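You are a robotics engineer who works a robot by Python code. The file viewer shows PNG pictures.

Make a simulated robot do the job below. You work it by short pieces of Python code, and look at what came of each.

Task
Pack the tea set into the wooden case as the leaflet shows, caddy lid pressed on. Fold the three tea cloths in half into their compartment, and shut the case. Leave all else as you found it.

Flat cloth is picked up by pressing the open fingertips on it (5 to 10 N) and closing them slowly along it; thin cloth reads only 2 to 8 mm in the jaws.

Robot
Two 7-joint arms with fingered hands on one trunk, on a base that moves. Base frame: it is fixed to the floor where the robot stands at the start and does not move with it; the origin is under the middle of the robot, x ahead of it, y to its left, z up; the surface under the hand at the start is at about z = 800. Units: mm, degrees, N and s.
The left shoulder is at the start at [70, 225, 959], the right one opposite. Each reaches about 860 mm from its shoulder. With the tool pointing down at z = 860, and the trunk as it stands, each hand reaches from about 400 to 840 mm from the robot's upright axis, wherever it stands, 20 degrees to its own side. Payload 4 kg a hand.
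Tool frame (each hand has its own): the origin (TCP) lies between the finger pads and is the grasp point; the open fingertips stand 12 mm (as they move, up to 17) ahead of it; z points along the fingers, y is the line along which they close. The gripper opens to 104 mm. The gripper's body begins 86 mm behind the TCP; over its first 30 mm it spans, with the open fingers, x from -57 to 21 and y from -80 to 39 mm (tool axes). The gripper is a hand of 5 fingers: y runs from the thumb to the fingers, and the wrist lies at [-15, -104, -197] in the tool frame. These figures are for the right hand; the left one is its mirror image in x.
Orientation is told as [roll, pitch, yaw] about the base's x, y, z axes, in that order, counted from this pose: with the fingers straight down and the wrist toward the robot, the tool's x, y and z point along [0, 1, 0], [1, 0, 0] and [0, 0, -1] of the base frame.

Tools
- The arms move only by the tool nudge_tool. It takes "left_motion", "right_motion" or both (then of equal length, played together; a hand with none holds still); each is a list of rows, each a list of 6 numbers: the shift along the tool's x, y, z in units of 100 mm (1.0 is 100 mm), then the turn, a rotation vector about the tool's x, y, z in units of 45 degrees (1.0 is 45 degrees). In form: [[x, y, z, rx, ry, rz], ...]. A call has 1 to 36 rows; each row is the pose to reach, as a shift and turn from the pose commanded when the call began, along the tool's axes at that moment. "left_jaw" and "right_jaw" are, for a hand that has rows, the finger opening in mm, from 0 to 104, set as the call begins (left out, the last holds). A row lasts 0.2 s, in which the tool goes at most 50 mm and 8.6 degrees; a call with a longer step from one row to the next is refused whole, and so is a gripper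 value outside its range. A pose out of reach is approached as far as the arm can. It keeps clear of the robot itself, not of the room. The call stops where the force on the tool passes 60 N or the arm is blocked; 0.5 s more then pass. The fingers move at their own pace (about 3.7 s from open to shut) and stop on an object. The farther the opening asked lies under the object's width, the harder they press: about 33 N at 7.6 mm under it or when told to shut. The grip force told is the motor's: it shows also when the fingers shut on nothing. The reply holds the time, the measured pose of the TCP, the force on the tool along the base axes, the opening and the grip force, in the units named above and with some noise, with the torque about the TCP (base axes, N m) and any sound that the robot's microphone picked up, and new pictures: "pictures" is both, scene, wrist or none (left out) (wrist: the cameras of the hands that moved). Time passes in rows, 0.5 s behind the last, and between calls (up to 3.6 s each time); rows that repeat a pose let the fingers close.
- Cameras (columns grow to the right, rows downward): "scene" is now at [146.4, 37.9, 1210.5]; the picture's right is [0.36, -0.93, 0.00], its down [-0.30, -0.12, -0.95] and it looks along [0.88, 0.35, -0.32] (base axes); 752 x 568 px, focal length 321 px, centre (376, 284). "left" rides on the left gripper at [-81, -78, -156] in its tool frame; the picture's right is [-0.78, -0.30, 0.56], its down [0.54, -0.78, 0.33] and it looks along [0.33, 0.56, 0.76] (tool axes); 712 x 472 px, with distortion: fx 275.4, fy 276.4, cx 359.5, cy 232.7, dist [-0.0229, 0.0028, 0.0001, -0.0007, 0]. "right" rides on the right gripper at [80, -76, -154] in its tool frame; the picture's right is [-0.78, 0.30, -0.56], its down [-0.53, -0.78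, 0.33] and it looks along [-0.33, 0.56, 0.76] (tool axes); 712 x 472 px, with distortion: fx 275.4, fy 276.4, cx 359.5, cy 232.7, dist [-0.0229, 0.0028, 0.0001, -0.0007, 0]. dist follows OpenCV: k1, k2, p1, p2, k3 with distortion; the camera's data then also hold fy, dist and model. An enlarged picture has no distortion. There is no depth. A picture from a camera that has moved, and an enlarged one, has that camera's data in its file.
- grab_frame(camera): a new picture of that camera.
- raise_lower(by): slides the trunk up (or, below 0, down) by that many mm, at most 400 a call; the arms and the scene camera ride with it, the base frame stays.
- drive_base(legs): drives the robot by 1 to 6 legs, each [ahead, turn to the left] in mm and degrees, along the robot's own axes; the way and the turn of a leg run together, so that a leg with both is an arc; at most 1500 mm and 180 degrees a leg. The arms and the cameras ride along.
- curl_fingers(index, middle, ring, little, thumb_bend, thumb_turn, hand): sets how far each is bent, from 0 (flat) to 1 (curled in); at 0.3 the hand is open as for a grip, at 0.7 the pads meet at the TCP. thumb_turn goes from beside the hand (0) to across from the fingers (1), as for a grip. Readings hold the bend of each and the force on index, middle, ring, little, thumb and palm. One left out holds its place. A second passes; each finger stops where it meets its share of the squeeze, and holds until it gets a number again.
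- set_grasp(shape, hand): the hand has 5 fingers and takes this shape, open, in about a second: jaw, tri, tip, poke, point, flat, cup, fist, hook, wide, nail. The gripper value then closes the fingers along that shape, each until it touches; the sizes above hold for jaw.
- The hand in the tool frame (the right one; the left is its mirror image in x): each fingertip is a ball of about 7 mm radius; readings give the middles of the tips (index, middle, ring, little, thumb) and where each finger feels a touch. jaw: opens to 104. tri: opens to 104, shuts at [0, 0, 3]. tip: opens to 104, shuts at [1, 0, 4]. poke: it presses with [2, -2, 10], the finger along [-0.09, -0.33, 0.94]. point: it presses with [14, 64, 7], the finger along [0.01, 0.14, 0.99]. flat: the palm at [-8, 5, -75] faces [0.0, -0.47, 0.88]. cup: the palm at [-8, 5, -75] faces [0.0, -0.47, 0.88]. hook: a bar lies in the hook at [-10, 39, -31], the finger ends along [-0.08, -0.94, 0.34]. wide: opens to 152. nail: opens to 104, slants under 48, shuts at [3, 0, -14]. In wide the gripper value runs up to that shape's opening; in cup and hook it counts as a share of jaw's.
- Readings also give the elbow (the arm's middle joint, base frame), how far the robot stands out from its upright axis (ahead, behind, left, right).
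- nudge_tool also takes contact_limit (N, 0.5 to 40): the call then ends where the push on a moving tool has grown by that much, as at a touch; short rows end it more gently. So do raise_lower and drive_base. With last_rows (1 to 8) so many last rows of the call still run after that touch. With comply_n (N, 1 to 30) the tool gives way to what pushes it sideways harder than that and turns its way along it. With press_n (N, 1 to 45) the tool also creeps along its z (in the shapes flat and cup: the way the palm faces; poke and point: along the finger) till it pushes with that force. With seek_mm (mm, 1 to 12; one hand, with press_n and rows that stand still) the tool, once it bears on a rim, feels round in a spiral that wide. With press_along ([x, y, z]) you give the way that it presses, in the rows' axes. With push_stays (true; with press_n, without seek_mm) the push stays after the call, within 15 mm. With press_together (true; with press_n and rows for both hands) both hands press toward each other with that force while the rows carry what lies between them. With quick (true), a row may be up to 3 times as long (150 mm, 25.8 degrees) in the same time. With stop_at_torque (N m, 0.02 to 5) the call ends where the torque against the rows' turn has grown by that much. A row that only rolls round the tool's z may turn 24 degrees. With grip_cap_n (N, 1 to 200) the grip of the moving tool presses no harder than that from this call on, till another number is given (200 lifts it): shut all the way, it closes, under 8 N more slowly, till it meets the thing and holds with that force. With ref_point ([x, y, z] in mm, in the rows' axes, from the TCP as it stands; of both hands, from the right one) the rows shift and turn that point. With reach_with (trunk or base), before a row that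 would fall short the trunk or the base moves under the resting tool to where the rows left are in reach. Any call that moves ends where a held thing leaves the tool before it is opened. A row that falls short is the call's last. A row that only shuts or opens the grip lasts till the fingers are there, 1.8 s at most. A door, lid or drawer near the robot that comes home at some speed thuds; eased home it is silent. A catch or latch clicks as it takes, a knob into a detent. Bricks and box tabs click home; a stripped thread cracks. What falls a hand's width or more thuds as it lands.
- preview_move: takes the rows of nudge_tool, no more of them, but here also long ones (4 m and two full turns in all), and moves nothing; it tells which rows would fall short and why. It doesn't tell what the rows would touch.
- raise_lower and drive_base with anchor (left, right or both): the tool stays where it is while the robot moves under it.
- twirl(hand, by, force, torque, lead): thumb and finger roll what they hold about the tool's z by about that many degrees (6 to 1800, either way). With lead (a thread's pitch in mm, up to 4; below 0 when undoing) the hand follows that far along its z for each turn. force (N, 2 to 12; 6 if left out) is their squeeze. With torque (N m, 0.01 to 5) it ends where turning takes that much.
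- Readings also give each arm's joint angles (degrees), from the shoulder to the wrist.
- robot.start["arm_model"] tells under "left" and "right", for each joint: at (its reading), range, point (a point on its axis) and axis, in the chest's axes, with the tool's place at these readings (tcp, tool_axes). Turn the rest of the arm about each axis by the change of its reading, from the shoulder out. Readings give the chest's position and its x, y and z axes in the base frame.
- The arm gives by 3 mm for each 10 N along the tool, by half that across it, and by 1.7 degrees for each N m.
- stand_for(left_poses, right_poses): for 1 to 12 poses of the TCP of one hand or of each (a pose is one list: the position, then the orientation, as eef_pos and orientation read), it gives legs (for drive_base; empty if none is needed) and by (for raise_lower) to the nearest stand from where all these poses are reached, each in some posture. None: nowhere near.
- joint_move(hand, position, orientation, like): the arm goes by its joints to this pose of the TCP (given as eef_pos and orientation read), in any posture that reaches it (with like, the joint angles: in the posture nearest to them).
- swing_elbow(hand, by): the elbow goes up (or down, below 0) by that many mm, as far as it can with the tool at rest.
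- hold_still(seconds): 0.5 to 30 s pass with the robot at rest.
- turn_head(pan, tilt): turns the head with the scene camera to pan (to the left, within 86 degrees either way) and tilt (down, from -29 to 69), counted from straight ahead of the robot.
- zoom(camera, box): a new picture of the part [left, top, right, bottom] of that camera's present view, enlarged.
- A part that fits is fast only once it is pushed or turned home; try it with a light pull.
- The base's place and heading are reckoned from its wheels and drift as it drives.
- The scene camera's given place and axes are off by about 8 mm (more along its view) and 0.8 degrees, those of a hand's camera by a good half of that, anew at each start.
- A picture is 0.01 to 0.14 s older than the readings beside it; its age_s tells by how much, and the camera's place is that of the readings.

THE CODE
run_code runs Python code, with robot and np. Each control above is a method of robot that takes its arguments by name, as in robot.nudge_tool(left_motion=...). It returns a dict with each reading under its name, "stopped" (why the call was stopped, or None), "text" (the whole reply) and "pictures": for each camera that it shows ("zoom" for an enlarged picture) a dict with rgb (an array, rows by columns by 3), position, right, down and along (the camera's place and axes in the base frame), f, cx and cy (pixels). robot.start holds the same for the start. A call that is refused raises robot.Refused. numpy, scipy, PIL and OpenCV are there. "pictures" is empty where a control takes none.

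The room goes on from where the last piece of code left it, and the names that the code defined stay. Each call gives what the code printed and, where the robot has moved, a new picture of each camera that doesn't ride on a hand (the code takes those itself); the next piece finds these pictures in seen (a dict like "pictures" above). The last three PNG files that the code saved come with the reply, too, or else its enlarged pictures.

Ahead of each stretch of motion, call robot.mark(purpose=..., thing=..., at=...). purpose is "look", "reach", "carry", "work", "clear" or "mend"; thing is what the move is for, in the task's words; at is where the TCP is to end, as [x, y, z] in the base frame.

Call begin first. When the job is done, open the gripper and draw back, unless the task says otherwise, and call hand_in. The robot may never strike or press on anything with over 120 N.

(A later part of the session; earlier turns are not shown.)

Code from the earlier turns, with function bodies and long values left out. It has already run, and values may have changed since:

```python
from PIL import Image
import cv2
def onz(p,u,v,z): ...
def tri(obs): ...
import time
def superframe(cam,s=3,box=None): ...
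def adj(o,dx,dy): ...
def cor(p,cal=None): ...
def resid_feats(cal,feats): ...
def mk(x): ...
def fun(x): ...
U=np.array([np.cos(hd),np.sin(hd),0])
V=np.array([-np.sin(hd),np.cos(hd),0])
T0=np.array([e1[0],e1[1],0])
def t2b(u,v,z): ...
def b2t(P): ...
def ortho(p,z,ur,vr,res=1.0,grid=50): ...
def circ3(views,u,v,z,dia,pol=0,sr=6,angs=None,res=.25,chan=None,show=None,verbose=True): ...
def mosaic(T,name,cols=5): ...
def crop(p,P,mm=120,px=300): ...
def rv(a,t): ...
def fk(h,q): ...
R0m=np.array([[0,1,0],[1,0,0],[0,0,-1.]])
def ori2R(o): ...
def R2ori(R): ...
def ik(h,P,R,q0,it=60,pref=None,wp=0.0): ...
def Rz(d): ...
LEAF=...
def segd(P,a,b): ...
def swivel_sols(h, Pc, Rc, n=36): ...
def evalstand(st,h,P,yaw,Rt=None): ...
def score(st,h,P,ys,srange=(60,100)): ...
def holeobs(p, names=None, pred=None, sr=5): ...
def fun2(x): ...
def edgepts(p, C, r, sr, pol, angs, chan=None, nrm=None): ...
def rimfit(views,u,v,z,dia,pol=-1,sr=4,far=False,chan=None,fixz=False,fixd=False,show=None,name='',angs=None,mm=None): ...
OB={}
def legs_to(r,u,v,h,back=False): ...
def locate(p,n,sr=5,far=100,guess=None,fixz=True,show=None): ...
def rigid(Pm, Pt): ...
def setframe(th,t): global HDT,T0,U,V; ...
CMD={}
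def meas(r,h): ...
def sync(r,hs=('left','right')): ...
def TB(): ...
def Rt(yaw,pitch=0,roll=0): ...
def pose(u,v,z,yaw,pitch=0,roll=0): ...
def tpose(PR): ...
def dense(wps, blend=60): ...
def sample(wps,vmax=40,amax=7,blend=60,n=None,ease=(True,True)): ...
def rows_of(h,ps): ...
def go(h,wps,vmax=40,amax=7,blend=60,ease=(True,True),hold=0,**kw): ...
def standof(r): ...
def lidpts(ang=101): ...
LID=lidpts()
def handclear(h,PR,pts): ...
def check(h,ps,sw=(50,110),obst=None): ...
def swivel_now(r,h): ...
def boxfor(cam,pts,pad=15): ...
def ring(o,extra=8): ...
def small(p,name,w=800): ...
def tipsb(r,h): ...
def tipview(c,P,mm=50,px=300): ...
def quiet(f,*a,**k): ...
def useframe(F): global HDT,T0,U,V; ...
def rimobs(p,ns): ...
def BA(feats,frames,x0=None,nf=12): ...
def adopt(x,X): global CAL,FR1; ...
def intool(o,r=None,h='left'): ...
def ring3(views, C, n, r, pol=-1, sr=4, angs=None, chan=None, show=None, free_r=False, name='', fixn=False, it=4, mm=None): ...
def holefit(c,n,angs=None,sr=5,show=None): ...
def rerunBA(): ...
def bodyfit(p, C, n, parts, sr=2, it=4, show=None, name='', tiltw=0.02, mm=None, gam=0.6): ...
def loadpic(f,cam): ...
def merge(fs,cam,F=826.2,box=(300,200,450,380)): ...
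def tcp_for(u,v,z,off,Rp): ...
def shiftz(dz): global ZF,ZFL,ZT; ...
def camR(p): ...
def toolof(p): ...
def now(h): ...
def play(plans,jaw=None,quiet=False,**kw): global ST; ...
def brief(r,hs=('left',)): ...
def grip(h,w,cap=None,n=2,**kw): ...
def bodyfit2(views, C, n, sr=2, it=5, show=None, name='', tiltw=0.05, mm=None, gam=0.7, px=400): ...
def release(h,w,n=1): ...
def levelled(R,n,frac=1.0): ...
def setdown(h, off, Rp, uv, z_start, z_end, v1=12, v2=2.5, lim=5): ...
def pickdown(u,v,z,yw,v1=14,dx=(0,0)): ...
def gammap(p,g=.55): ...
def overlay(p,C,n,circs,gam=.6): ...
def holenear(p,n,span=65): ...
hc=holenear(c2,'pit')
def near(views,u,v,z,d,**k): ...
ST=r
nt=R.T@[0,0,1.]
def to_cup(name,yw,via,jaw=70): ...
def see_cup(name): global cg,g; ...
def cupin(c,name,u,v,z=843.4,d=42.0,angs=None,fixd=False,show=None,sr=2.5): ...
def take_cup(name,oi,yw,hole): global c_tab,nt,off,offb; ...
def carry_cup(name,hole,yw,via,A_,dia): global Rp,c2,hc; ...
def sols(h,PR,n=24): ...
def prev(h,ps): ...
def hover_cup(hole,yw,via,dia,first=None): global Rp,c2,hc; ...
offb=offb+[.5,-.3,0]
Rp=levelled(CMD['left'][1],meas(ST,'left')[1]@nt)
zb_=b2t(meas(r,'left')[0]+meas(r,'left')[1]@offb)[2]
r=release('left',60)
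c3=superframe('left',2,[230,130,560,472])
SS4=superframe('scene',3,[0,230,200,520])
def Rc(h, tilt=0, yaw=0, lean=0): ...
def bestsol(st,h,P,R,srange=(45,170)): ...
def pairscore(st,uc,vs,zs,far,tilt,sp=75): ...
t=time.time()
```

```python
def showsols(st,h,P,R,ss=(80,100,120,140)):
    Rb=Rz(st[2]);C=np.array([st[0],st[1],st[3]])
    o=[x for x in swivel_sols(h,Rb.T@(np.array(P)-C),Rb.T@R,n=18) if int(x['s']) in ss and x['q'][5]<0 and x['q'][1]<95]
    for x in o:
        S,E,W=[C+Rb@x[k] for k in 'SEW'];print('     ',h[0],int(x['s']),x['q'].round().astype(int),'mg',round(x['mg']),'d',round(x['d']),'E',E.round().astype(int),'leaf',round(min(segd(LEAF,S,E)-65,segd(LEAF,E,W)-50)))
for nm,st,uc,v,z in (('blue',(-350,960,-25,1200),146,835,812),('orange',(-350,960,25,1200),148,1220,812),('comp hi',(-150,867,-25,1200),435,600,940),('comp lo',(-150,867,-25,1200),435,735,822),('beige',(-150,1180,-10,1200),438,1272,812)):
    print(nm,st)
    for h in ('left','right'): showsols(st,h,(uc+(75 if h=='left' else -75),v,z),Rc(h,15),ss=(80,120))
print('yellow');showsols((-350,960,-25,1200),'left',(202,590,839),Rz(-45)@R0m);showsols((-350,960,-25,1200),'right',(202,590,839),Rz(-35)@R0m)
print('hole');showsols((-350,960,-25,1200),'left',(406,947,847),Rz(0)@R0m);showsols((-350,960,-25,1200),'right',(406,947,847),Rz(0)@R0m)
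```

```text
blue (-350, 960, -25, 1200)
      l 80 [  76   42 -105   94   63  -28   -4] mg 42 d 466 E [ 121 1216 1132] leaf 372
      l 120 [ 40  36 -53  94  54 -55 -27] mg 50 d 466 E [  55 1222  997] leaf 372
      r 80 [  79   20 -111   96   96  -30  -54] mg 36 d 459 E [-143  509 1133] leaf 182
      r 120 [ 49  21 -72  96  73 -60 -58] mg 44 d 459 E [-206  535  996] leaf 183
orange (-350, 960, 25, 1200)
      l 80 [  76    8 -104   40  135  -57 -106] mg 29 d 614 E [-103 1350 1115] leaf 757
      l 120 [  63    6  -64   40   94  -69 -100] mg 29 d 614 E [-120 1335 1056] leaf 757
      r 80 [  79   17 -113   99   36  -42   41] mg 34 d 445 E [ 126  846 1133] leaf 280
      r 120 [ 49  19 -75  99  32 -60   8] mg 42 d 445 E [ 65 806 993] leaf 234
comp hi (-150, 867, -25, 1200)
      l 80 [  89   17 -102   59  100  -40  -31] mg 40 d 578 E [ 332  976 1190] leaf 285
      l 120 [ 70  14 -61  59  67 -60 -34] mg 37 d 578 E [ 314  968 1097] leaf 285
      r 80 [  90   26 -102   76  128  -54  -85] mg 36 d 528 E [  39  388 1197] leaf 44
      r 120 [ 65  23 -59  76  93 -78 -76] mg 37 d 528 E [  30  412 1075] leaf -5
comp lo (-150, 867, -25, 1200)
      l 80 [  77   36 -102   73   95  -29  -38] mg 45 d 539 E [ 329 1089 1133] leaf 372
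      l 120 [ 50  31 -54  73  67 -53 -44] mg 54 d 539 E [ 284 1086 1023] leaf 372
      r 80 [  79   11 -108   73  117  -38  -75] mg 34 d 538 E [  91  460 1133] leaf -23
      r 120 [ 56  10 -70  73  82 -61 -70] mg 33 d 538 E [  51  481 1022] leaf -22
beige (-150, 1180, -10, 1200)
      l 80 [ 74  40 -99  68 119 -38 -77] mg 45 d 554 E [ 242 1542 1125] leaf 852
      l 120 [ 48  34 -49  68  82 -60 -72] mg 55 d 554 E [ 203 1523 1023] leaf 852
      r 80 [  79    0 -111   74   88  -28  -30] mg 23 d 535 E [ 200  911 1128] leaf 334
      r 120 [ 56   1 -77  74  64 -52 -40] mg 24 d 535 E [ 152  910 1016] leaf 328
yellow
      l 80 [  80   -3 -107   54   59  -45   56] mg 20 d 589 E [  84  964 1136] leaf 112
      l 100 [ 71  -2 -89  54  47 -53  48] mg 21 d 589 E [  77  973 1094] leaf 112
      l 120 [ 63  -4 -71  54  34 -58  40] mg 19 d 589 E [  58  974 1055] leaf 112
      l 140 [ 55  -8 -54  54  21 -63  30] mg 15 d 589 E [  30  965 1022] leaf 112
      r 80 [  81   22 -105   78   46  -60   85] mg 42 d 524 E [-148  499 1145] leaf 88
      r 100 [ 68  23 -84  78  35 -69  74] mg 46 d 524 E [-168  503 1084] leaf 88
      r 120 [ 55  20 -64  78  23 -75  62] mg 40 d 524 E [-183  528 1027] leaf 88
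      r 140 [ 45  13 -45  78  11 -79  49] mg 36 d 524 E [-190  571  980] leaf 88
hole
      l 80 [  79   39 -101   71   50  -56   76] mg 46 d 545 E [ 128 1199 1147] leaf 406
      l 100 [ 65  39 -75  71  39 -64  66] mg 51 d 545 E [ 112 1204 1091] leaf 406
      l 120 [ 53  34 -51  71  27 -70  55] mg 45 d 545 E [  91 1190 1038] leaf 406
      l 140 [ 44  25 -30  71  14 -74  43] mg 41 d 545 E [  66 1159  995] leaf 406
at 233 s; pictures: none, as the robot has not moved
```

```python
def Rq_(yaw,tilt=0,lean=0): return rv(np.array([1.,0,0]),np.radians(-lean))@rv(np.array([0,1.,0]),np.radians(-tilt))@Rz(yaw)@R0m
def spheres(h):
    sg=1 if h=='left' else -1;S=[]
    for t in np.linspace(0,1,4): S.append([15,-45-59*t,-120-77*t,43])
    S+=[[-81,-78,-156,24],[-55,-80,-165,14]]
    for x in (-2,17,36):
        S+=[[x,12,-85,24],[x,-20,-105,26]]
    for x in (-10,10): S+=[[x,28,-45,12],[x,16,-15,10]]
    S+=[[30,10,-60,16],[42,8,-65,16],[0,-35,-70,22],[0,-25,-30,12]]
    S=np.array(S,float);S[:,0]*=sg;return S
SPH={h:spheres(h) for h in ('left','right')}
def hh(Pl,Rl,Pr,Rr):
    a=Pl+SPH['left'][:,:3]@Rl.T;b=Pr+SPH['right'][:,:3]@Rr.T
    return (np.linalg.norm(a[:,None]-b[None],axis=2)-SPH['left'][:,3:]-SPH['right'][:,3][None]).min()
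OBS=np.vstack([LEAF,LID])
def armscore(st,h,P,R,sr=(60,110)):
    Rb=Rz(st[2]);C=np.array([st[0],st[1],st[3]])
    o=[x for x in swivel_sols(h,Rb.T@(np.array(P)-C),Rb.T@R,n=18) if sr[0]<=x['s']<=sr[1]]
    if not o: return -9,-99
    cl=min(min(segd(OBS,C+Rb@x['S'],C+Rb@x['E'])-62,segd(OBS,C+Rb@x['E'],C+Rb@x['W'])-48) for x in o)
    mg=sorted({x['s']:max(y['mg'] for y in o if y['s']==x['s']) for x in o}.values())
    return min(mg[-2] if len(mg)>1 else 0,(638-o[0]['d'])/2),cl
CFG={'A farR opp':dict(right=(1,Rq_(90,15)),left=(-1,Rq_(-90,15))),
     'B farL same':dict(left=(1,Rq_(-90,5)),right=(-1,Rq_(-90,30))),
     'B2 farL same':dict(left=(1,Rq_(-90,-5)),right=(-1,Rq_(-90,20))),
     'C farL opp':dict(left=(1,Rq_(-90,15)),right=(-1,Rq_(90,15))),
     'D farL opp lean':dict(left=(1,Rq_(-90,5)),right=(-1,Rq_(90,25,25)))}
for nm,cf in CFG.items():
    gap=hh(np.array([435+78*cf['left'][0],700,820]),cf['left'][1],np.array([435+78*cf['right'][0],700,820]),cf['right'][1]);res=[]
    for v0 in (700,780,860,940,1020):
        for hd_ in (-50,-40,-30,-15,0,15):
            for zc in (1180,1260,1330):
                st=(-150,v0,hd_,zc);a=np.array([armscore(st,h,(435+78*cf[h][0],v,z),cf[h][1]) for h in cf for v,z in ((600,935),(720,822))])
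                res.append((min(a[:,0].min()*2,a[:,1].min()),st[1:],a.min(0).round()))
    res.sort(key=lambda x:-x[0]);print(nm,'gap',round(gap),[(x[1],x[2].tolist()) for x in res[:5]])
```

```text
A farR opp gap 32 [((700, 15, 1330), [15.0, 36.0]), ((700, 15, 1260), [17.0, 5.0]), ((780, 15, 1330), [1.0, 27.0]), ((700, 0, 1260), [7.0, -2.0]), ((780, 15, 1260), [3.0, -7.0])]
B farL same gap 27 [((940, -40, 1180), [8.0, 71.0]), ((860, -30, 1180), [7.0, 36.0]), ((780, -15, 1260), [8.0, 13.0]), ((1020, -50, 1180), [5.0, 71.0]), ((940, -40, 1260), [4.0, 71.0])]
B2 farL same gap 19 [((860, -30, 1180), [5.0, 33.0]), ((940, -40, 1180), [5.0, 36.0]), ((860, -30, 1260), [2.0, 36.0]), ((1020, -50, 1180), [1.0, 36.0]), ((940, -40, 1260), [1.0, 36.0])]
C farL opp gap 32 [((940, -40, 1180), [15.0, 19.0]), ((940, -40, 1260), [8.0, 35.0]), ((860, -40, 1260), [8.0, 15.0]), ((940, -30, 1260), [11.0, 14.0]), ((860, -30, 1330), [14.0, 11.0])]
D farL opp lean gap 47 [((940, -40, 1180), [18.0, 39.0]), ((860, -30, 1260), [20.0, 36.0]), ((940, -40, 1260), [15.0, 52.0]), ((860, -30, 1330), [12.0, 53.0]), ((1020, -50, 1180), [10.0, 63.0])]
at 233 s; pictures: none, as the robot has not moved
```

```python
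u,v,z,_,_,y0=tpose(CMD['left'])
w=[pose(u,v,915,y0),pose(390,700,1040,20),pose(380,400,1170,-60)]
ps=sample([CMD['left']]+w,vmax=48,amax=8,blend=[0,30,150,0]);check('left',ps);ok=prev('left',ps)
robot.mark(purpose="clear", thing="green cup", at=list(ps[-1][0]))
if ok: r=play({'left':ps},jaw=70);print(swivel_now(r,'left'))
```

```text
rows 22 hand clear 116 (row 15) arm by swivel {60: 178, 80: 178, 100: 170} reach 238 999
['left hand would fall short: row 9, 10, 11, 12, 13, 14, 15, 16, 17, 18, 19, 20, 21, 22 (row 9: joint 2 at its end (1 is at the shoulder); short by 7.0 mm and 1.0 degrees; another posture of the arm reaches the last pose; with reach_with the robot looks for a place from which the rows are in reach)']
at 233 s; pictures: scene
```

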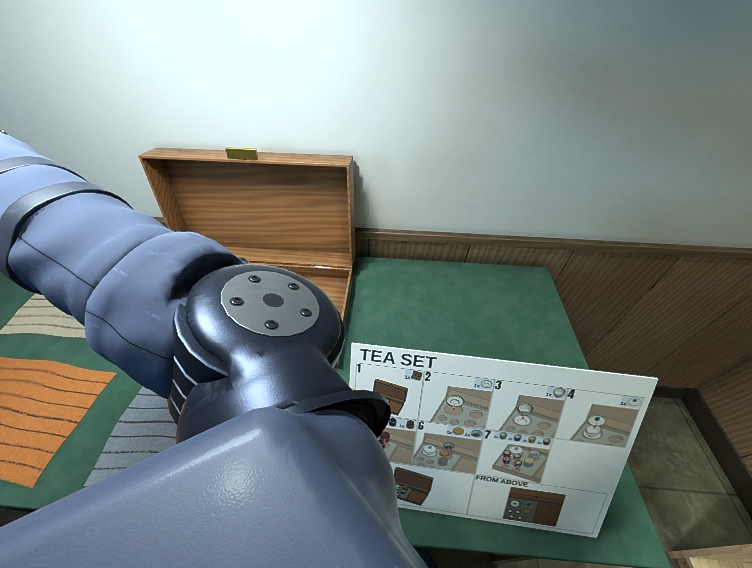

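```python
for w in ([pose(u,v,915,y0),pose(440,700,960,20),pose(460,450,1050,-35),pose(440,310,1150,-55)],[pose(u,v,915,y0),pose(460,700,930,30),pose(480,450,1000,-30),pose(440,310,1150,-55)]):
    ps=sample([CMD['left']]+w,vmax=48,amax=8,blend=[0,30,150,150,0]);check('left',ps);ok=prev('left',ps)
    if ok: break
robot.mark(purpose="clear", thing="green cup", at=list(ps[-1][0]))
if ok: r=play({'left':ps},jaw=70);print(swivel_now(r,'left'))
```

```text
rows 22 hand clear 66 (row 13) arm by swivel {60: 164, 80: 164, 100: 154} reach 290 399
['every row is in reach']
L tcp [ 439.6  310.2 1150.5   -0.1   -0.2  -55. ] F(uvz) [-4.   1.5 -5.9] w 68.0 g 0.0 ff [0.0, 0.1, 0.1, 0.0, 0.1, 0.1] elb [ 295.  673. 1471.] q [ -2. 130.  -9. 117. 102. -31.  34.]
t 237.5 stopped:   chest z 1260.6
(np.float64(51.0), 178)
at 237 s; pictures: scene
```

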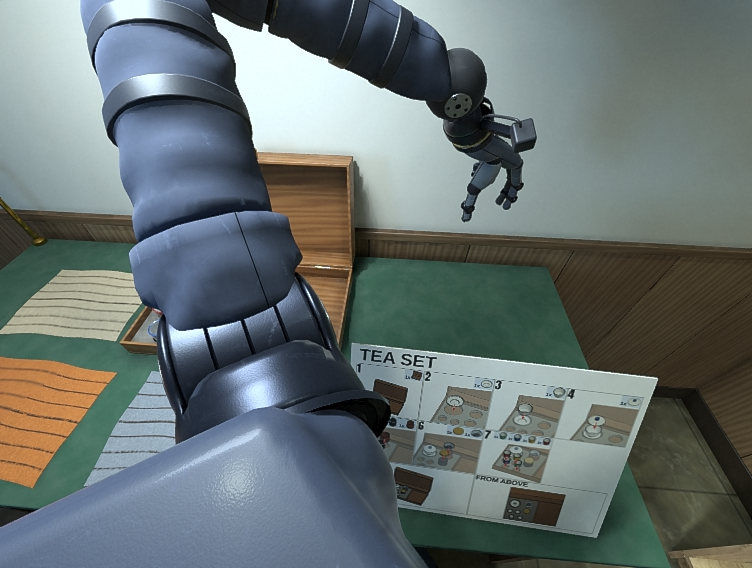

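```python
def legs_to(u,v,h,back=False):
    u0,v0,h0,_=standof(ST);d=np.array([u-u0,v-v0]);a=np.degrees(np.arctan2(d[1],d[0]))+(180 if back else 0);w=lambda a:float((a+180)%360-180)
    return [[0,w(a-h0)],[float(np.linalg.norm(d))*(-1 if back else 1),0],[0,w(h-a)]]
def moved(r,prev_r):
    # carry the commanded poses along with the base
    global ST
    ST=r
    for h in ('left','right'):
        P0,R0_=meas(prev_r,h);P1,R1=meas(r,h);dz=R2ori(R1)[2]-R2ori(R0_)[2];CMD[h]=(P1,Rz(dz)@CMD[h][1])
def drive(legs,**k):
    p=ST;r=robot.drive_base(legs=[[float(a),float(b)] for a,b in legs],**k);moved(r,p);brief(r,('left','right'));print(np.round(standof(r),1));return r
CMD['right']=meas(ST,'right')
lg=legs_to(-160,915,-37,back=True);print(lg)
robot.mark(purpose="reach", thing="yellow cup", at=list(t2b(202,590,840)))
r=drive(lg)
r=robot.turn_head(pan=28,tilt=50);ST=r
```

```text
[[0, -32.98725675496536], [-421.10887704450965, 0], [0, 52.8469035824765]]
L tcp [ 461.4  955.  1150.9    0.    -0.3  -34. ] F(uvz) [-1.1 -0.5 -4.5] w 68.0 g 0.0 ff [0.0, 0.0, 0.0, 0.1, 0.1, 0.0] elb [ 197. 1244. 1470.] q [ -2. 130.  -9. 117. 102. -31.  34.]
R tcp [ 250.5  557.  1476.9   -0.    -0.1  -36. ] F(uvz) [-0.9 -0.9 -2.8] w 103.6 g 0.2 ff [0.0, 0.0, 0.0, 0.0, 0.1, 0.0] elb [ -58.  510. 1473.] q [ 129.   10.  -71.   58.  -99.  108. -133.]
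t 244.2 stopped:   chest z 1260.6
[-163.3  912.2  -35.9 1260.6]
at 246 s; pictures: scene
```

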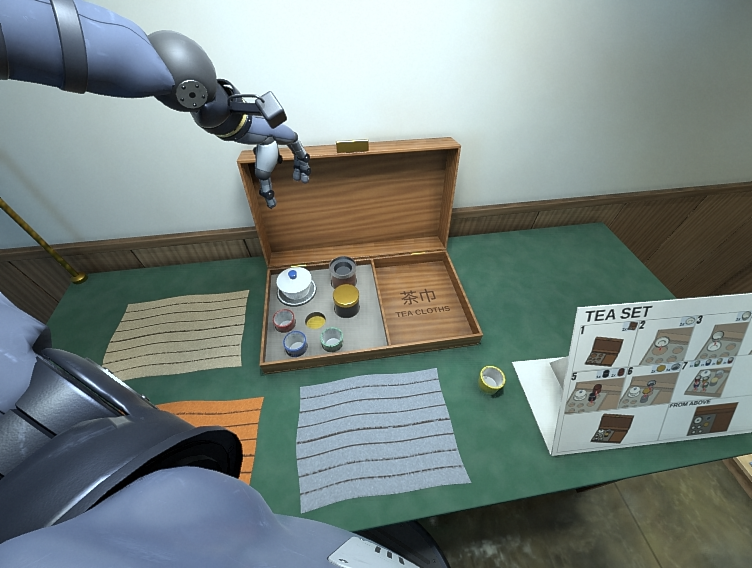

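```python
SS5=superframe('scene',3,[80,200,600,540]);c5=cor(SS5)
LM=dict(glid=((503.6,990.7,869.5),84.6,None),strainer=((519.4,869.0,885.0),68.5,None),gold=((433.3,868.2,880.5),61,(1,0,0)),
        red=((406.2,1016.2,851),49,(1,0,0)),blue=((339.6,990.8,851),49,(0,0,1)),green=((340,910.8,851),49,(0,1,0)),yellow=((201.8,590.1,843.6),49.2,(1,1,-1)))
pk=dict(glid=(294,280),gold=(346,293),yellow=(492,376),strainer=(343,266))
Pm=[b2t(onz(c5,(pk[n][0]-80)*3,(pk[n][1]-200)*3,LM[n][0][2])) for n in pk];th,t_,e_=rigid(Pm,[LM[n][0] for n in pk]);print(th,t_,e_);setframe(th,t_)
def relocate(c,names,sr=4,apply=True,show=None):
    for it in range(2):
        Pm=[];Pt=[]
        for n in names:
            (u,v,z),d,ch=LM[n]
            try: o,txt_=quiet(rimfit,[c],u,v,z,d,sr=sr if it==0 else 2,far=100,chan=ch,fixz=True,name=n,show=show if it else None)
            except Exception: continue
            w=txt_.split()
            if float(w[-3])>.75 and int(w[-1])>35 and abs(o[3]-d)<2: Pm.append(o);Pt.append((u,v,z,n))
        th,t_,e_=rigid(Pm,[p[:3] for p in Pt])
        if apply: setframe(th,t_)
    print('left over',round(th,2),t_,{p[3]:e.round(1).tolist() for p,e in zip(Pt,e_)})
relocate(c5,list(LM));print(np.round(standof(ST),1))
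Image.fromarray(ortho(c5,802.5,(0,620),(520,1480),res=.8,grid=50)).save('z0.png')
```

```text
0.3344628549472896 [7.4 0.7] [[-0.9 -0. ]
 [ 1.  -0.1]
 [ 1.2  1.4]
 [-1.3 -1.3]]
left over 0.03 [-0.2 -0.2] {'glid': [0.3, 0.4], 'strainer': [0.5, -0.1], 'green': [-0.7, -0.4], 'yellow': [-0.1, 0.1]}
[-165.1  911.6  -36.1 1260.6]
at 246 s; pictures: z0.png
```

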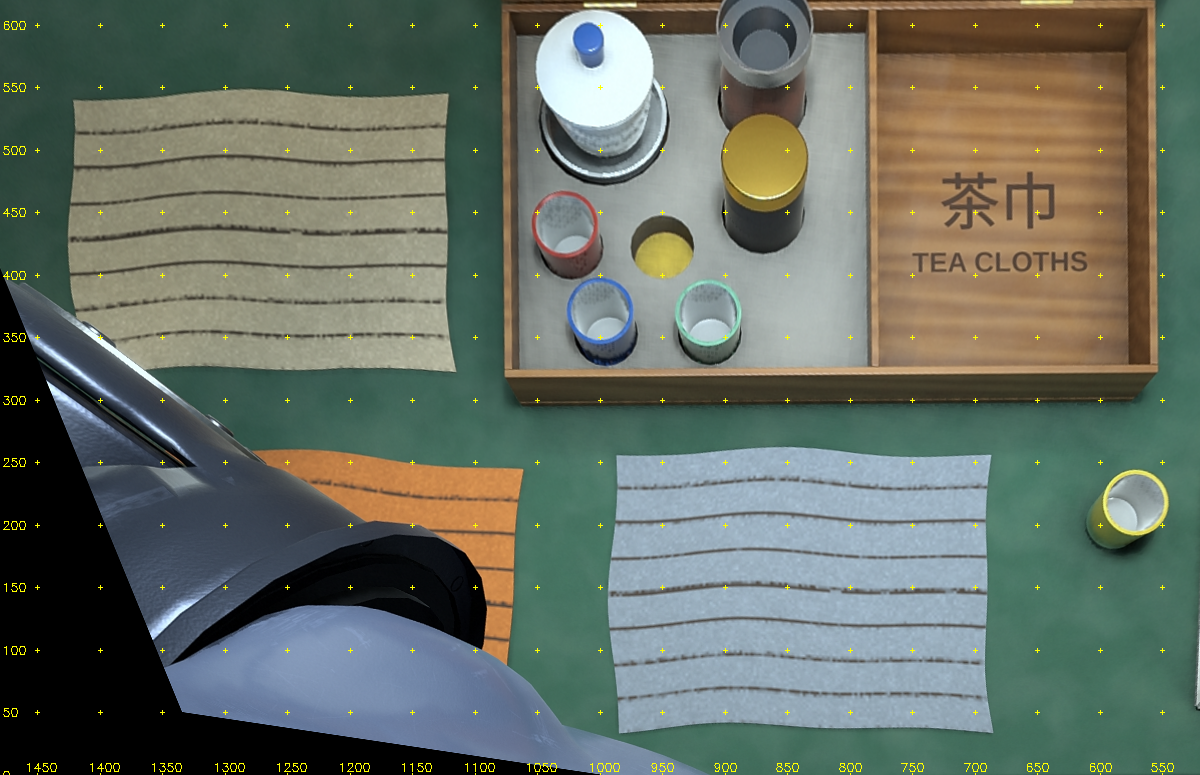

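```python
REF=(c5,(T0.copy(),U.copy(),V.copy()))
for yw in (-45,-35):
    cu,cv=OB['yellow'][:2]
    w=[pose(300,700,1000,yw),pose(cu+8,cv+15,920,yw),pose(cu,cv,880,yw)]
    ps=sample([CMD['left']]+w,vmax=48,amax=8,blend=[0,120,30,0]);check('left',ps+[pose(cu,cv,839,yw)]);ok=prev('left',ps+[pose(cu,cv,839,yw)])
for x in sols('left',pose(cu,cv,880,-45),18):
    if x['q'][5]<0 and x['s']<=140: print(x['s'],x['q'].round(),x['Et'].round())
for x in sols('left',pose(406,947,876,-5),18):
    if x['q'][5]<0 and x['s']<=140: print('hole',x['s'],x['q'].round(),x['Et'].round())
```

```text
rows 15 hand clear 45 (row 12) arm by swivel {60: 113, 80: 113, 100: 113} reach 320 454
['left hand would fall short: row 9, 10, 11, 12, 13, 14, 15 (row 9: joint 1, 2 at its end (1 is at the shoulder); short by 45.0 mm and 0.0 degrees; another posture of the arm reaches the last pose; with reach_with the robot looks for a place from which the rows are in reach)']
rows 15 hand clear 46 (row 14) arm by swivel {60: 104, 80: 104, 100: 104} reach 318 461
['left hand would fall short: row 8, 9, 10, 11, 12, 13, 14, 15 (row 8: joint 1, 2 at its end (1 is at the shoulder); short by 12.0 mm and 0.0 degrees; another posture of the arm reaches the last pose; with reach_with the robot looks for a place from which the rows are in reach)']
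40.0 [ 104.   -7. -141.  102.   45.  -49.  129.] [ 252.  822. 1326.]
60.0 [  94.    4. -128.  102.   42.  -60.  115.] [ 294.  862. 1269.]
80.0 [  81.   12. -113.  102.   35.  -70.  101.] [ 312.  901. 1200.]
100.0 [ 66.  15. -97. 102.  27. -78.  87.] [ 302.  934. 1126.]
120.0 [ 50.  15. -79. 102.  17. -84.  72.] [ 266.  957. 1056.]
140.0 [ 36.  10. -63. 102.   6. -88.  56.] [208. 967. 999.]
hole 20.0 [-62. 145.   1. 122.  18. -48. 157.] [ 336. 1058. 1370.]
hole 40.0 [-65. 128.  14. 122.  23. -54. 136.] [ 334. 1142. 1331.]
hole 60.0 [ 100.   67. -143.  122.   24.  -62.  116.] [ 314. 1211. 1270.]
hole 80.0 [ 52.  75. -86. 122.  23. -69.  98.] [ 277. 1255. 1196.]
hole 100.0 [  8.  66. -34. 122.  20. -75.  81.] [ 228. 1269. 1118.]
hole 120.0 [ -4.  50. -12. 122.  14. -81.  63.] [ 174. 1252. 1044.]
hole 140.0 [ -7.  33.  -0. 122.   8. -84.  46.] [ 119. 1205.  983.]
at 246 s; pictures: scene
```

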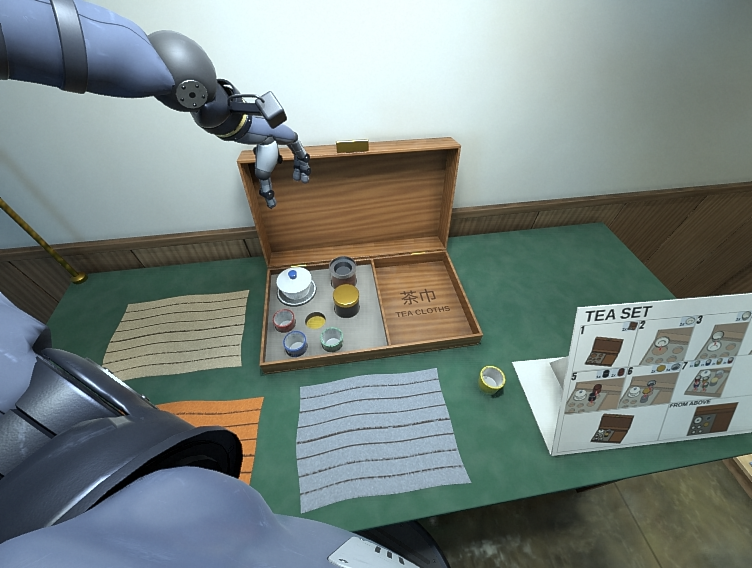

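```python
def jsim(h,q0,q1,n=25,pts=None):
    st=standof(ST);Rb=Rz(st[2]);C=np.array([st[0],st[1],st[3]]);out=[];pts=OBS if pts is None else pts;cl=[];el=[]
    for t in np.linspace(0,1,n):
        p,R,P_,_=fk(h,np.array(q0)*(1-t)+np.array(q1)*t);Pt=C+Rb@p;Rt_=Rb@R;S,E,W=[C+Rb@P_[k] for k in (1,3,5)]
        sp=Pt+SPH[h][:,:3]@Rt_.T;hc=(np.linalg.norm(sp[:,None]-pts[None],axis=2)-SPH[h][:,3:]).min()
        cl.append(min(hc,np.linalg.norm(pts-Pt,axis=1).min()-60,segd(pts,S,E)-62,segd(pts,E,W)-48));out.append(Pt);el.append(E)
    out=np.array(out);a,b=out[0],out[-1];dev=max(segd(p[None],a,b) for p in out)
    print(h,'dev',round(dev),'min z',round(out[:,2].min()),'clear',round(min(cl)),'mid',out[n//4].round(),out[n//2].round(),out[3*n//4].round(),'elbow',np.array(el).min(0).round(),np.array(el).max(0).round());return out
def natsol(h,PR,s=80):
    o=[x for x in sols(h,PR,36) if x['q'][1]<92 and x['q'][2]<20 and x['q'][5]<0];return min(o,key=lambda x:abs(x['s']-s))
for tg in (pose(300,720,1020,-45),pose(230,630,960,-45),pose(330,800,1080,-45)):
    for s_ in (80,100):
        x=natsol('left',tg,s_);print(x['q'].round());jsim('left',ST['left_joint angles'],x['q'])
```

```text
[  97.   45. -106.  125.   50.  -69.   82.]
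left dev 106 min z 998 clear 109 mid [ 442.  997. 1078.] [ 392.  909. 1011.] [330. 791. 999.] elbow [ 188. 1085. 1215.] [ 352. 1324. 1470.]
[ 72.  46. -78. 125.  44. -82.  69.]
left dev 119 min z 988 clear 111 mid [ 441.  998. 1077.] [ 401.  937. 1007.] [351. 826. 988.] elbow [ 194. 1095. 1176.] [ 344. 1319. 1470.]
[  89.   22. -108.  114.   42.  -74.   96.]
left dev 133 min z 939 clear 75 mid [ 444.  989. 1045.] [375. 865. 956.] [282. 719. 940.] elbow [ 195.  956. 1166.] [ 348. 1318. 1470.]
[ 71.  25. -89. 114.  35. -85.  82.]
left dev 155 min z 920 clear 75 mid [ 446.  998. 1044.] [389. 904. 945.] [310. 755. 921.] elbow [ 196.  978. 1131.] [ 332. 1316. 1470.]
[ 113.   62. -112.  132.   62.  -65.   69.]
left dev 84 min z 1054 clear 111 mid [ 439. 1005. 1106.] [ 396.  936. 1060.] [ 347.  843. 1057.] elbow [ 173. 1188. 1251.] [ 320. 1334. 1470.]
[ 74.  62. -68. 132.  58. -81.  59.]
left dev 87 min z 1051 clear 112 mid [ 436.  994. 1107.] [ 401.  957. 1062.] [ 365.  879. 1053.] elbow [ 188. 1184. 1216.] [ 324. 1323. 1470.]
at 246 s; pictures: none, as the robot has not moved
```

```python
def jmove(h,PR,like):
    global ST
    r=robot.joint_move(hand=h,position=[float(x) for x in PR[0]],orientation=[float(x) for x in R2ori(PR[1])],like=[float(x) for x in like]);ST=r;CMD[h]=PR
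    if np.linalg.norm(meas(r,h)[0]-PR[0])>2.5: CMD[h]=meas(r,h)
    brief(r,[h]);return r
tg=pose(300,720,1020,-45);r=jmove('left',tg,natsol('left',tg,90)['q'])
yw=-45;w=[pose(cu+8,cv+15,920,yw),pose(cu,cv,880,yw)]
ps=sample([CMD['left']]+w,vmax=45,amax=8,blend=[0,30,0]);check('left',ps+[pose(cu,cv,839,yw)]);ok=prev('left',ps+[pose(cu,cv,839,yw)])
if ok:
    r=play({'left':ps},jaw=70)
    g=superframe('left',4,[290,190,500,400]);cg=cor(g);sh=[];oi=cupin(cg,'yellow',cu,cv,show=sh);mosaic(sh,'z0.png',1)
```

```text
L tcp [ 299.5  719.3 1019.6    0.     0.3  -44.8] F(uvz) [-4.1 -0.8 -4.1] w 68.0 g 0.1 ff [0.0, 0.0, 0.0, 0.1, 0.1, 0.0] elb [ 350. 1092. 1225.] q [ 81.  46. -89. 125.  46. -78.  74.]
t 249.0 stopped:   chest z 1262.7
rows 9 hand clear 45 (row 6) arm by swivel {60: 113, 80: 113, 100: 113} reach 333 455
['every row is in reach']
L tcp [201.1 590.2 880.2  -0.1   0.3 -44.9] F(uvz) [-3.7 -1.7 -3.3] w 68.0 g 0.1 ff [0.0, 0.0, 0.0, 0.0, 0.0, 0.1] elb [ 304.  932. 1131.] q [ 67.  15. -98. 102.  28. -78.  88.]
t 251.1 stopped:   chest z 1260.1
yellow inner c [202.6 590.1 843.4] dia 43.0 med 0.10 in 1.00 n 120
at 251 s; pictures: scene, z0.png
```

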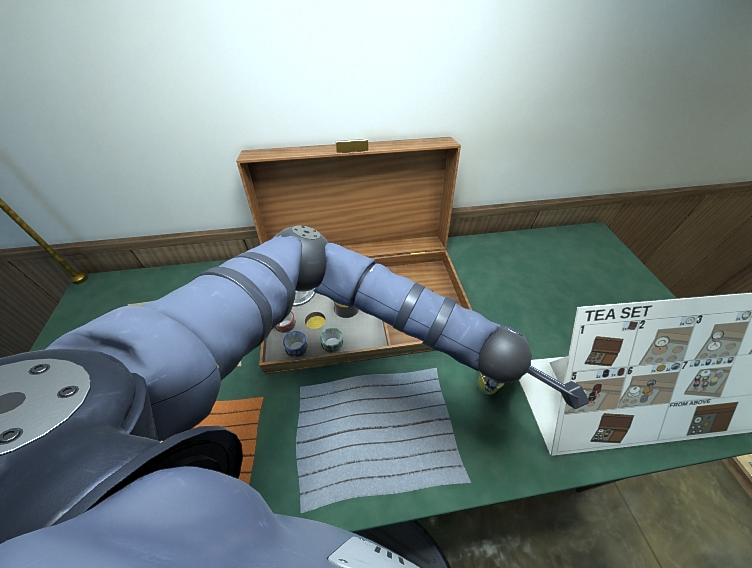

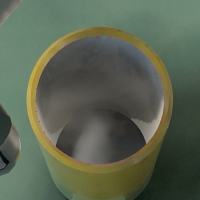

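```python
A_=take_cup('yellow',oi,-45,'yel')
u,v,z,_,_,y0=tpose(CMD['left'])
B_=hover_cup('yel',-8,[pose(350,830,930,-20)],oi[3],first=[pose(u+6,v+8,905,y0)]);Image.fromarray(np.hstack([A_,B_])).save('z0.png')
```

```text
L tcp [203.2 589.5 839.3  -0.1   0.3 -44.9] F(uvz) [-3.7 -0.5 -4.8] w 68.0 g 0.1 ff [0.0, 0.0, 0.1, 0.1, 0.0, 0.0] elb [ 295.  933. 1113.] q [  64.   14. -100.   97.   24.  -74.   89.]
t 252.7 stopped:   chest z 1260.2
L tcp [203.2 589.7 839.1  -0.1   0.3 -44.8] F(uvz) [-4.9  0.3 -5. ] w 41.2 g 7.8 ff [3.4, 3.0, 0.0, 0.0, 6.8, 0.0] elb [ 295.  933. 1113.] q [  64.   14. -100.   97.   24.  -74.   89.]
t 254.4 stopped:   chest z 1260.2
[[-8.6, 26.6, 4.1], [9.0, 27.1, 4.2], [25.1, -7.5, -61.4], [35.8, -7.4, -67.3], [0.0, -29.8, 3.2]] [[-7.1, 21.9, 2.3], [6.5, 23.7, 3.3], None, None, [0.9, -24.3, 1.9]]
yellow inner c [203.4 588.9 843.4] dia 43.0 med 0.10 in 1.00 n 86
[-0.4  0.6 -4.3]
rows 15 hand clear 52 (row 1) arm by swivel {60: 116, 80: 116, 100: 116} reach 316 446
['every row is in reach']
L tcp [405.6 947.3 875.7  -0.   -0.1  -8.2] F(uvz) [-3.  -0.4 -4.2] w 41.2 g 8.0 ff [3.6, 3.3, 0.0, 0.0, 7.1, 0.1] elb [ 281. 1254. 1211.] q [ 62.  76. -98. 122.  23. -65.  99.]
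t 257.9 stopped:   chest z 1260.3
[[-6.9, 22.5, 3.4], [6.5, 23.4, 3.3], None, None, [0.3, -23.4, 2.1]]
yel c [406.5 946.5 825.6] dia 48.8 med 0.10 in 1.00 n 65
[406.3 946.9 825.6]
at 258 s; pictures: scene, z0.png
```

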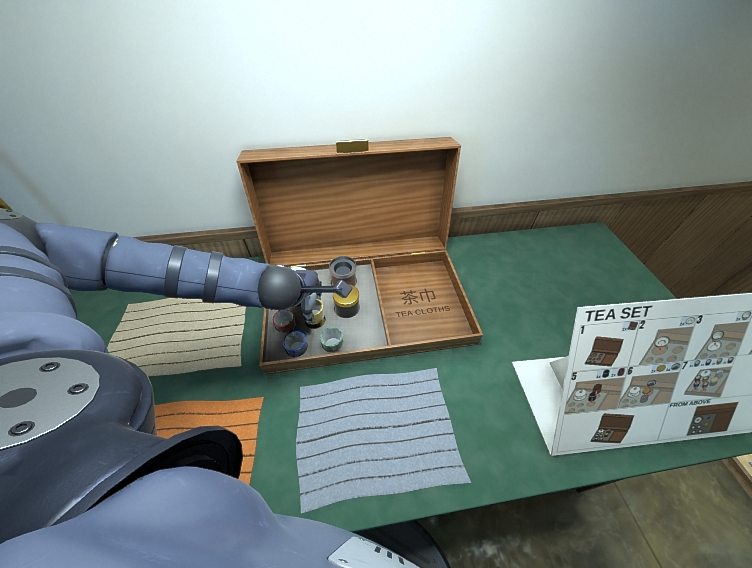

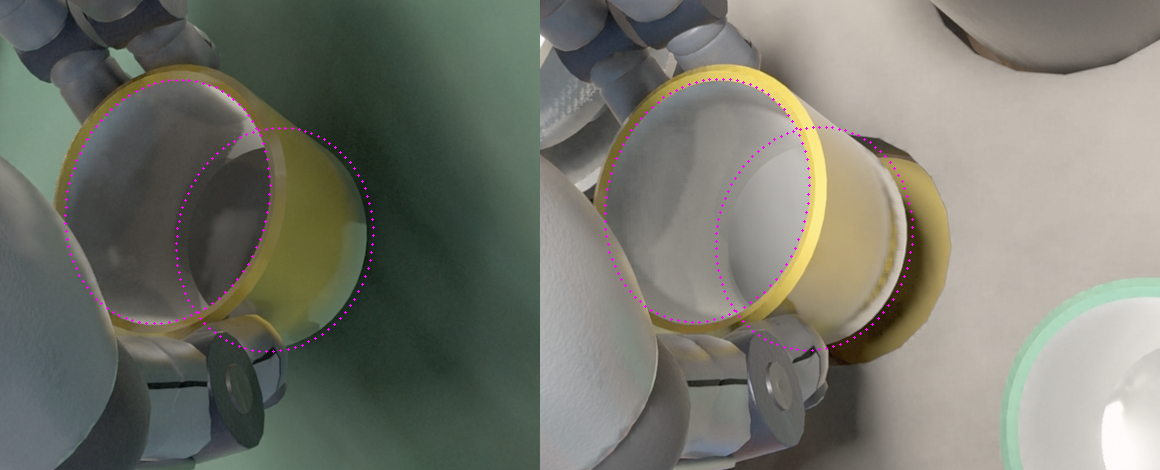

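```python
Rp=levelled(CMD['left'][1],meas(ST,'left')[1]@nt)
r=setdown('left',offb,Rp,hc[:2],828,803,v1=5,v2=3)
zb_=b2t(meas(r,'left')[0]+meas(r,'left')[1]@offb)[2];assert zb_<810.5
robot.mark(purpose="clear", thing="yellow cup", at=list(t2b(400,947,930)))
r=release('left',57)
c3=superframe('left',2,[230,130,560,472]);small(gammap(c3,.7),'z0.png',450)
# stands for the blue cloth on the line straight back from here
TL_,TR_=8,24
def cfgscore(st,items):
    a=np.array([armscore(st,h,P,R) for h,P,R in items]);return a.min(0).round().tolist(),a[:,0].round().tolist()
def pickitems(uc,v,ang=0,tl=TL_,tr=TR_):
    return [(h,np.array([uc,v,z])+Rz(ang)@[s_*78,0,0],Rz(ang)@R) for h,s_,R in (('left',1,Rq_(-90,tl)),('right',-1,Rq_(90,tr))) for z in (812,985)]
def compitems(tl=TL_,tr=TR_,lean=25): return [(h,np.array([435+s_*78,v,z]),R) for h,s_,R in (('left',1,Rq_(-90,tl)),('right',-1,Rq_(90,tr,lean))) for v,z in ((600,935),(715,822))]
st0=standof(ST)
for back in (150,200,250,300):
    for zc in (1200,1260):
        st=(st0[0]-back*np.cos(np.radians(st0[2])),st0[1]-back*np.sin(np.radians(st0[2])),st0[2],zc);print(back,zc,cfgscore(st,pickitems(152,839)))
for zc in (1200,1230,1260):
    for tl,tr in ((8,24),(12,28)): print('comp',zc,tl,tr,cfgscore((*st0[:3],zc),compitems(tl,tr)))
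print(hh(np.array([78,0,0.]),Rq_(-90,8),np.array([-78,0,0.]),Rq_(90,24)),hh(np.array([78,0,0.]),Rq_(-90,8),np.array([-78,0,0.]),Rq_(90,24,25)),hh(np.array([78,0,0.]),Rq_(-90,12),np.array([-78,0,0.]),Rq_(90,28,25)))
```

```text
L tcp [406.3 946.2 846.2  -0.    0.3  -8.2] F(uvz) [ 0.5 -1.9  1.6] w 41.9 g 7.4 ff [3.8, 3.2, 0.0, 0.0, 7.3, 0.1] elb [ 285. 1244. 1198.] q [ 59.  73. -99. 118.  20. -63. 101.]
t 261.3 stopped: stopped in row 9 (left hand): the force on the tool changed by as much as was asked; the c  chest z 1260.3
ref at [406.9 945.8 807.7] [[-7.9, 21.9, 3.1], [5.4, 22.9, 2.8], None, None, [-0.3, -23.6, 1.8]]
L tcp [406.6 947.4 846.    0.    0.4  -8.2] F(uvz) [-0.2 -1.5  1. ] w 56.1 g 0.1 ff [0.0, 0.0, 0.1, 0.1, 0.1, 0.0] elb [ 285. 1245. 1199.] q [ 59.  73. -99. 118.  20. -63. 101.]
t 262.8 stopped:   chest z 1260.3
[[-8.5, 34.5, 4.4], [9.2, 34.8, 3.1], [24.7, -5.8, -56.7], [37.5, -7.7, -62.2], [0.6, -35.5, 3.5]] None
150 1200 ([28.0, 201.0], [38.0, 28.0, 33.0, 28.0])
150 1260 ([29.0, 204.0], [45.0, 29.0, 30.0, 30.0])
200 1200 ([36.0, 206.0], [44.0, 39.0, 36.0, 38.0])
200 1260 ([33.0, 207.0], [45.0, 41.0, 33.0, 40.0])
250 1200 ([38.0, 207.0], [45.0, 42.0, 38.0, 44.0])
250 1260 ([36.0, 207.0], [46.0, 43.0, 36.0, 43.0])
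300 1200 ([36.0, 207.0], [42.0, 44.0, 36.0, 41.0])
300 1260 ([30.0, 207.0], [30.0, 45.0, 32.0, 40.0])
comp 1200 8 24 ([18.0, 39.0], [22.0, 39.0, 32.0, 18.0])
comp 1200 12 28 ([20.0, 36.0], [28.0, 45.0, 34.0, 20.0])
comp 1230 8 24 ([17.0, 44.0], [20.0, 34.0, 31.0, 17.0])
comp 1230 12 28 ([19.0, 40.0], [25.0, 39.0, 33.0, 19.0])
comp 1260 8 24 ([15.0, 50.0], [17.0, 28.0, 30.0, 15.0])
comp 1260 12 28 ([17.0, 44.0], [23.0, 33.0, 33.0, 17.0])
52.288375474202894 37.8457903852273 34.18204426291513
at 263 s; pictures: scene, z0.png
```

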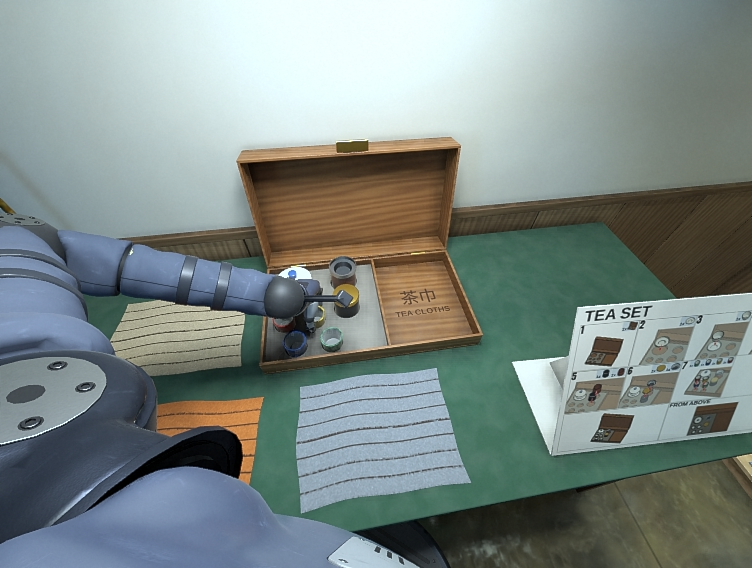

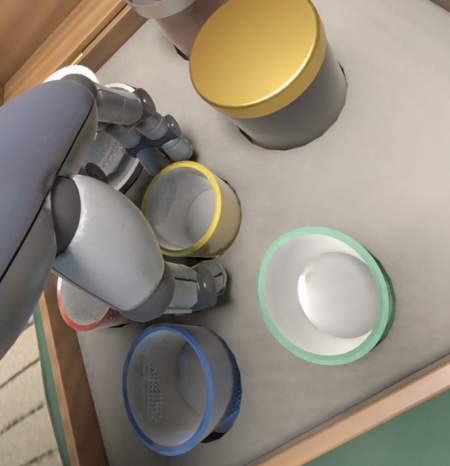

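```python
TL_,TR_=10,26
def cpose(h,u,v,z,ang=0,lean=0): return (t2b(u,v,z),TB()@Rz(ang)@(Rq_(-90,TL_,lean) if h=='left' else Rq_(90,TR_,lean)))
u,v,z,_,_,y0=tpose(CMD['left']);hdg=np.radians(st0[2])
w=[pose(u,v,925,y0),cpose('left',230+200*np.cos(hdg),850+200*np.sin(hdg),960)]
ps=sample([CMD['left']]+w,vmax=45,amax=8,blend=[0,25,0]);check('left',ps);assert prev('left',ps)
robot.mark(purpose="reach", thing="blue tea cloth", at=list(t2b(230,839,812)))
r=play({'left':ps})
r=robot.set_grasp(shape='tip',hand='left');ST=r;print(r['left_fingertips'],r['left_gripper_width'])
r=drive([[-200,0]])
for tg in (cpose('right',74,830,960),cpose('right',40,780,1100)):
    for s_ in (80,110):
        x=natsol('right',tg,s_);print(x['q'].round());jsim('right',ST['right_joint angles'],x['q'])
```

```text
rows 15 hand clear 109 (row 0) arm by swivel {60: 209, 80: 209, 100: 209} reach 324 422
['every row is in reach']
L tcp [391.7 732.4 960.    9.8   0.3 -90. ] F(uvz) [-3.2 -3.2 -0.6] w 56.4 g 0.0 ff [0.0, 0.0, 0.1, 0.0, 0.0, 0.0] elb [ 343. 1136. 1234.] q [  84.   54. -100.  105.   72.  -39.    1.]
t 266.3 stopped:   chest z 1260.0
[[0.6, 55.1, 4.0], [9.0, -4.5, -44.3], [25.1, -7.3, -56.5], [36.6, -9.6, -61.9], [0.1, -59.1, 1.6]] 99.0
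L tcp [227.9 852.6 961.1  10.   -0.2 -89.9] F(uvz) [-2.  -2.4 -1.1] w 100.0 g 0.1 ff [0.0, 0.1, 0.0, 0.1, 0.1, 0.0] elb [ 180. 1256. 1234.] q [  84.   54. -100.  105.   72.  -39.    1.]
R tcp [  82.8  676.1 1478.4   -0.1   -0.2  -36.2] F(uvz) [-1.6 -0.3 -1.2] w 103.6 g 0.1 ff [0.0, 0.0, 0.1, 0.0, 0.0, 0.0] elb [-224.  629. 1472.] q [ 129.   10.  -71.   58.  -99.  108. -133.]
t 269.2 stopped:   chest z 1260.0
[-329.6 1031.8  -36.1 1260. ]
[  87.   24. -107.  103.  104.  -32.  -68.]
right dev 224 min z 960 clear 195 mid [ 117.  862. 1409.] [ 162.  900. 1447.] [ 257.  805. 1268.] elbow [-226.  533. 1238.] [-204.  630. 1473.]
[ 62.  25. -77. 103.  84. -55. -66.]
right dev 212 min z 960 clear 177 mid [ 140.  861. 1427.] [ 192.  848. 1479.] [ 273.  742. 1263.] elbow [-255.  545. 1120.] [-194.  630. 1473.]
[ 102.   36. -101.  111.  121.  -44.  -72.]
right dev 233 min z 1100 clear 203 mid [  94.  869. 1462.] [ 121.  874. 1554.] [ 219.  746. 1392.] elbow [-290.  504. 1317.] [-226.  630. 1473.]
[ 74.  33. -66. 111.  99. -68. -62.]
right dev 223 min z 1100 clear 195 mid [ 116.  872. 1484.] [ 143.  822. 1587.] [ 229.  699. 1386.] elbow [-279.  512. 1187.] [-214.  630. 1473.]
at 269 s; pictures: scene
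```

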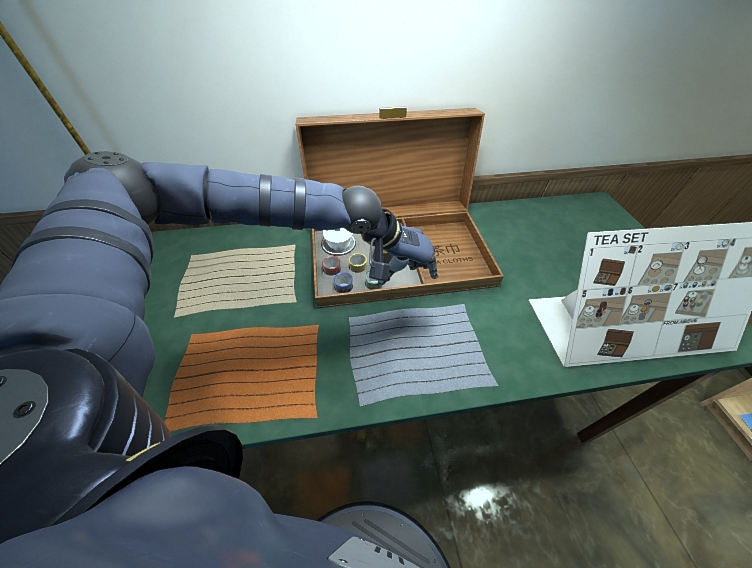

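```python
SS6=superframe('scene',3,[140,200,600,450]);c6=cor(SS6)
LM['yelcup']=((406.7,946.3,851),49,(1,1,-1));LM.pop('yellow')
def tloc(c,show=None):
    # template-match fixed landmarks of the reference view
    cref,Fr=REF;cur=(T0.copy(),U.copy(),V.copy());Pm=[];Pt=[]
    for (u,v,z,hw) in TPL:
        useframe(Fr);a=ortho(cref,z,(u-hw,u+hw),(v-hw,v+hw),res=.5,grid=0);useframe(cur)
        b=ortho(c,z,(u-hw-25,u+hw+25),(v-hw-25,v+hw+25),res=.5,grid=0)
        m=cv2.matchTemplate(cv2.GaussianBlur(b,(0,0),1.5),cv2.GaussianBlur(a,(0,0),1.5),cv2.TM_CCOEFF_NORMED);_,sc,_,(i,j)=cv2.minMaxLoc(m)
        if sc>.8: Pm.append((u+25-j*.5,v+25-i*.5));Pt.append((u,v))
    Pm,Pt=np.array(Pm),np.array(Pt)
    while True:
        th,t_,e_=rigid(Pm,Pt);k=np.argmax(np.linalg.norm(e_,axis=1))
        if np.linalg.norm(e_[k])<2.5 or len(Pm)<=3: break
        Pm,Pt=np.delete(Pm,k,0),np.delete(Pt,k,0)
    print('tloc',round(th,2),'shift at case',(Rz(th)[:2,:2]@[430,800]+t_-[430,800]),'n',len(Pm),'res',np.abs(e_).max().round(1));return th,t_
TPL=[(245,513,803,20),(53,523,803,18),(300,577,845,14),(300,1057,845,14),(300,784,845,14),(570,784,845,14),(575,653,846,18),(572,576,845,14),(504,991,892.5,16),(433.3,868,881,36),(677,0,800.6,20),(519.4,869,885,38),(410,735,808.2,25),(410,630,808.2,25)]
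th,t_=tloc(c6);setframe(th,t_);print(np.round(standof(ST),1))
Image.fromarray(ortho(c6,802.5,(0,600),(640,1480),res=.8,grid=50)).save('z0.png')
tg=cpose('right',20,750,1000);x=natsol('right',tg,95);print(x['q'].round());jsim('right',ST['right_joint angles'],x['q'])
r=robot.set_grasp(shape='tip',hand='right');ST=r
r=jmove('right',tg,x['q']);print(r['right_fingertips'])
```

```text
tloc 0.06 shift at case [-0.   1.1] n 8 res 0.5
[-329.4 1031.4  -36.1 1260. ]
[ 81.  42. -93. 111. 106. -46. -77.]
right dev 190 min z 1000 clear 126 mid [ 111.  841. 1439.] [ 149.  820. 1501.] [ 225.  685. 1301.] elbow [-321.  492. 1219.] [-225.  630. 1473.]
R tcp [  19.8  750.  1000.1  -26.2    0.2   89.9] F(uvz) [ 6.8  0.2 -0.2] w 104.0 g 0.1 ff [0.0, 0.1, 0.1, 0.0, 0.0, 0.0] elb [-322.  491. 1207.] q [ 78.  42. -89. 112. 103. -48. -75.]
t 275.1 stopped:   chest z 1259.9
[[1.1, 57.9, 2.1], [-7.7, -2.5, -47.3], [-24.4, -6.3, -54.6], [-36.1, -8.1, -60.7], [-0.6, -60.3, 2.2]]
at 275 s; pictures: scene, z0.png
```

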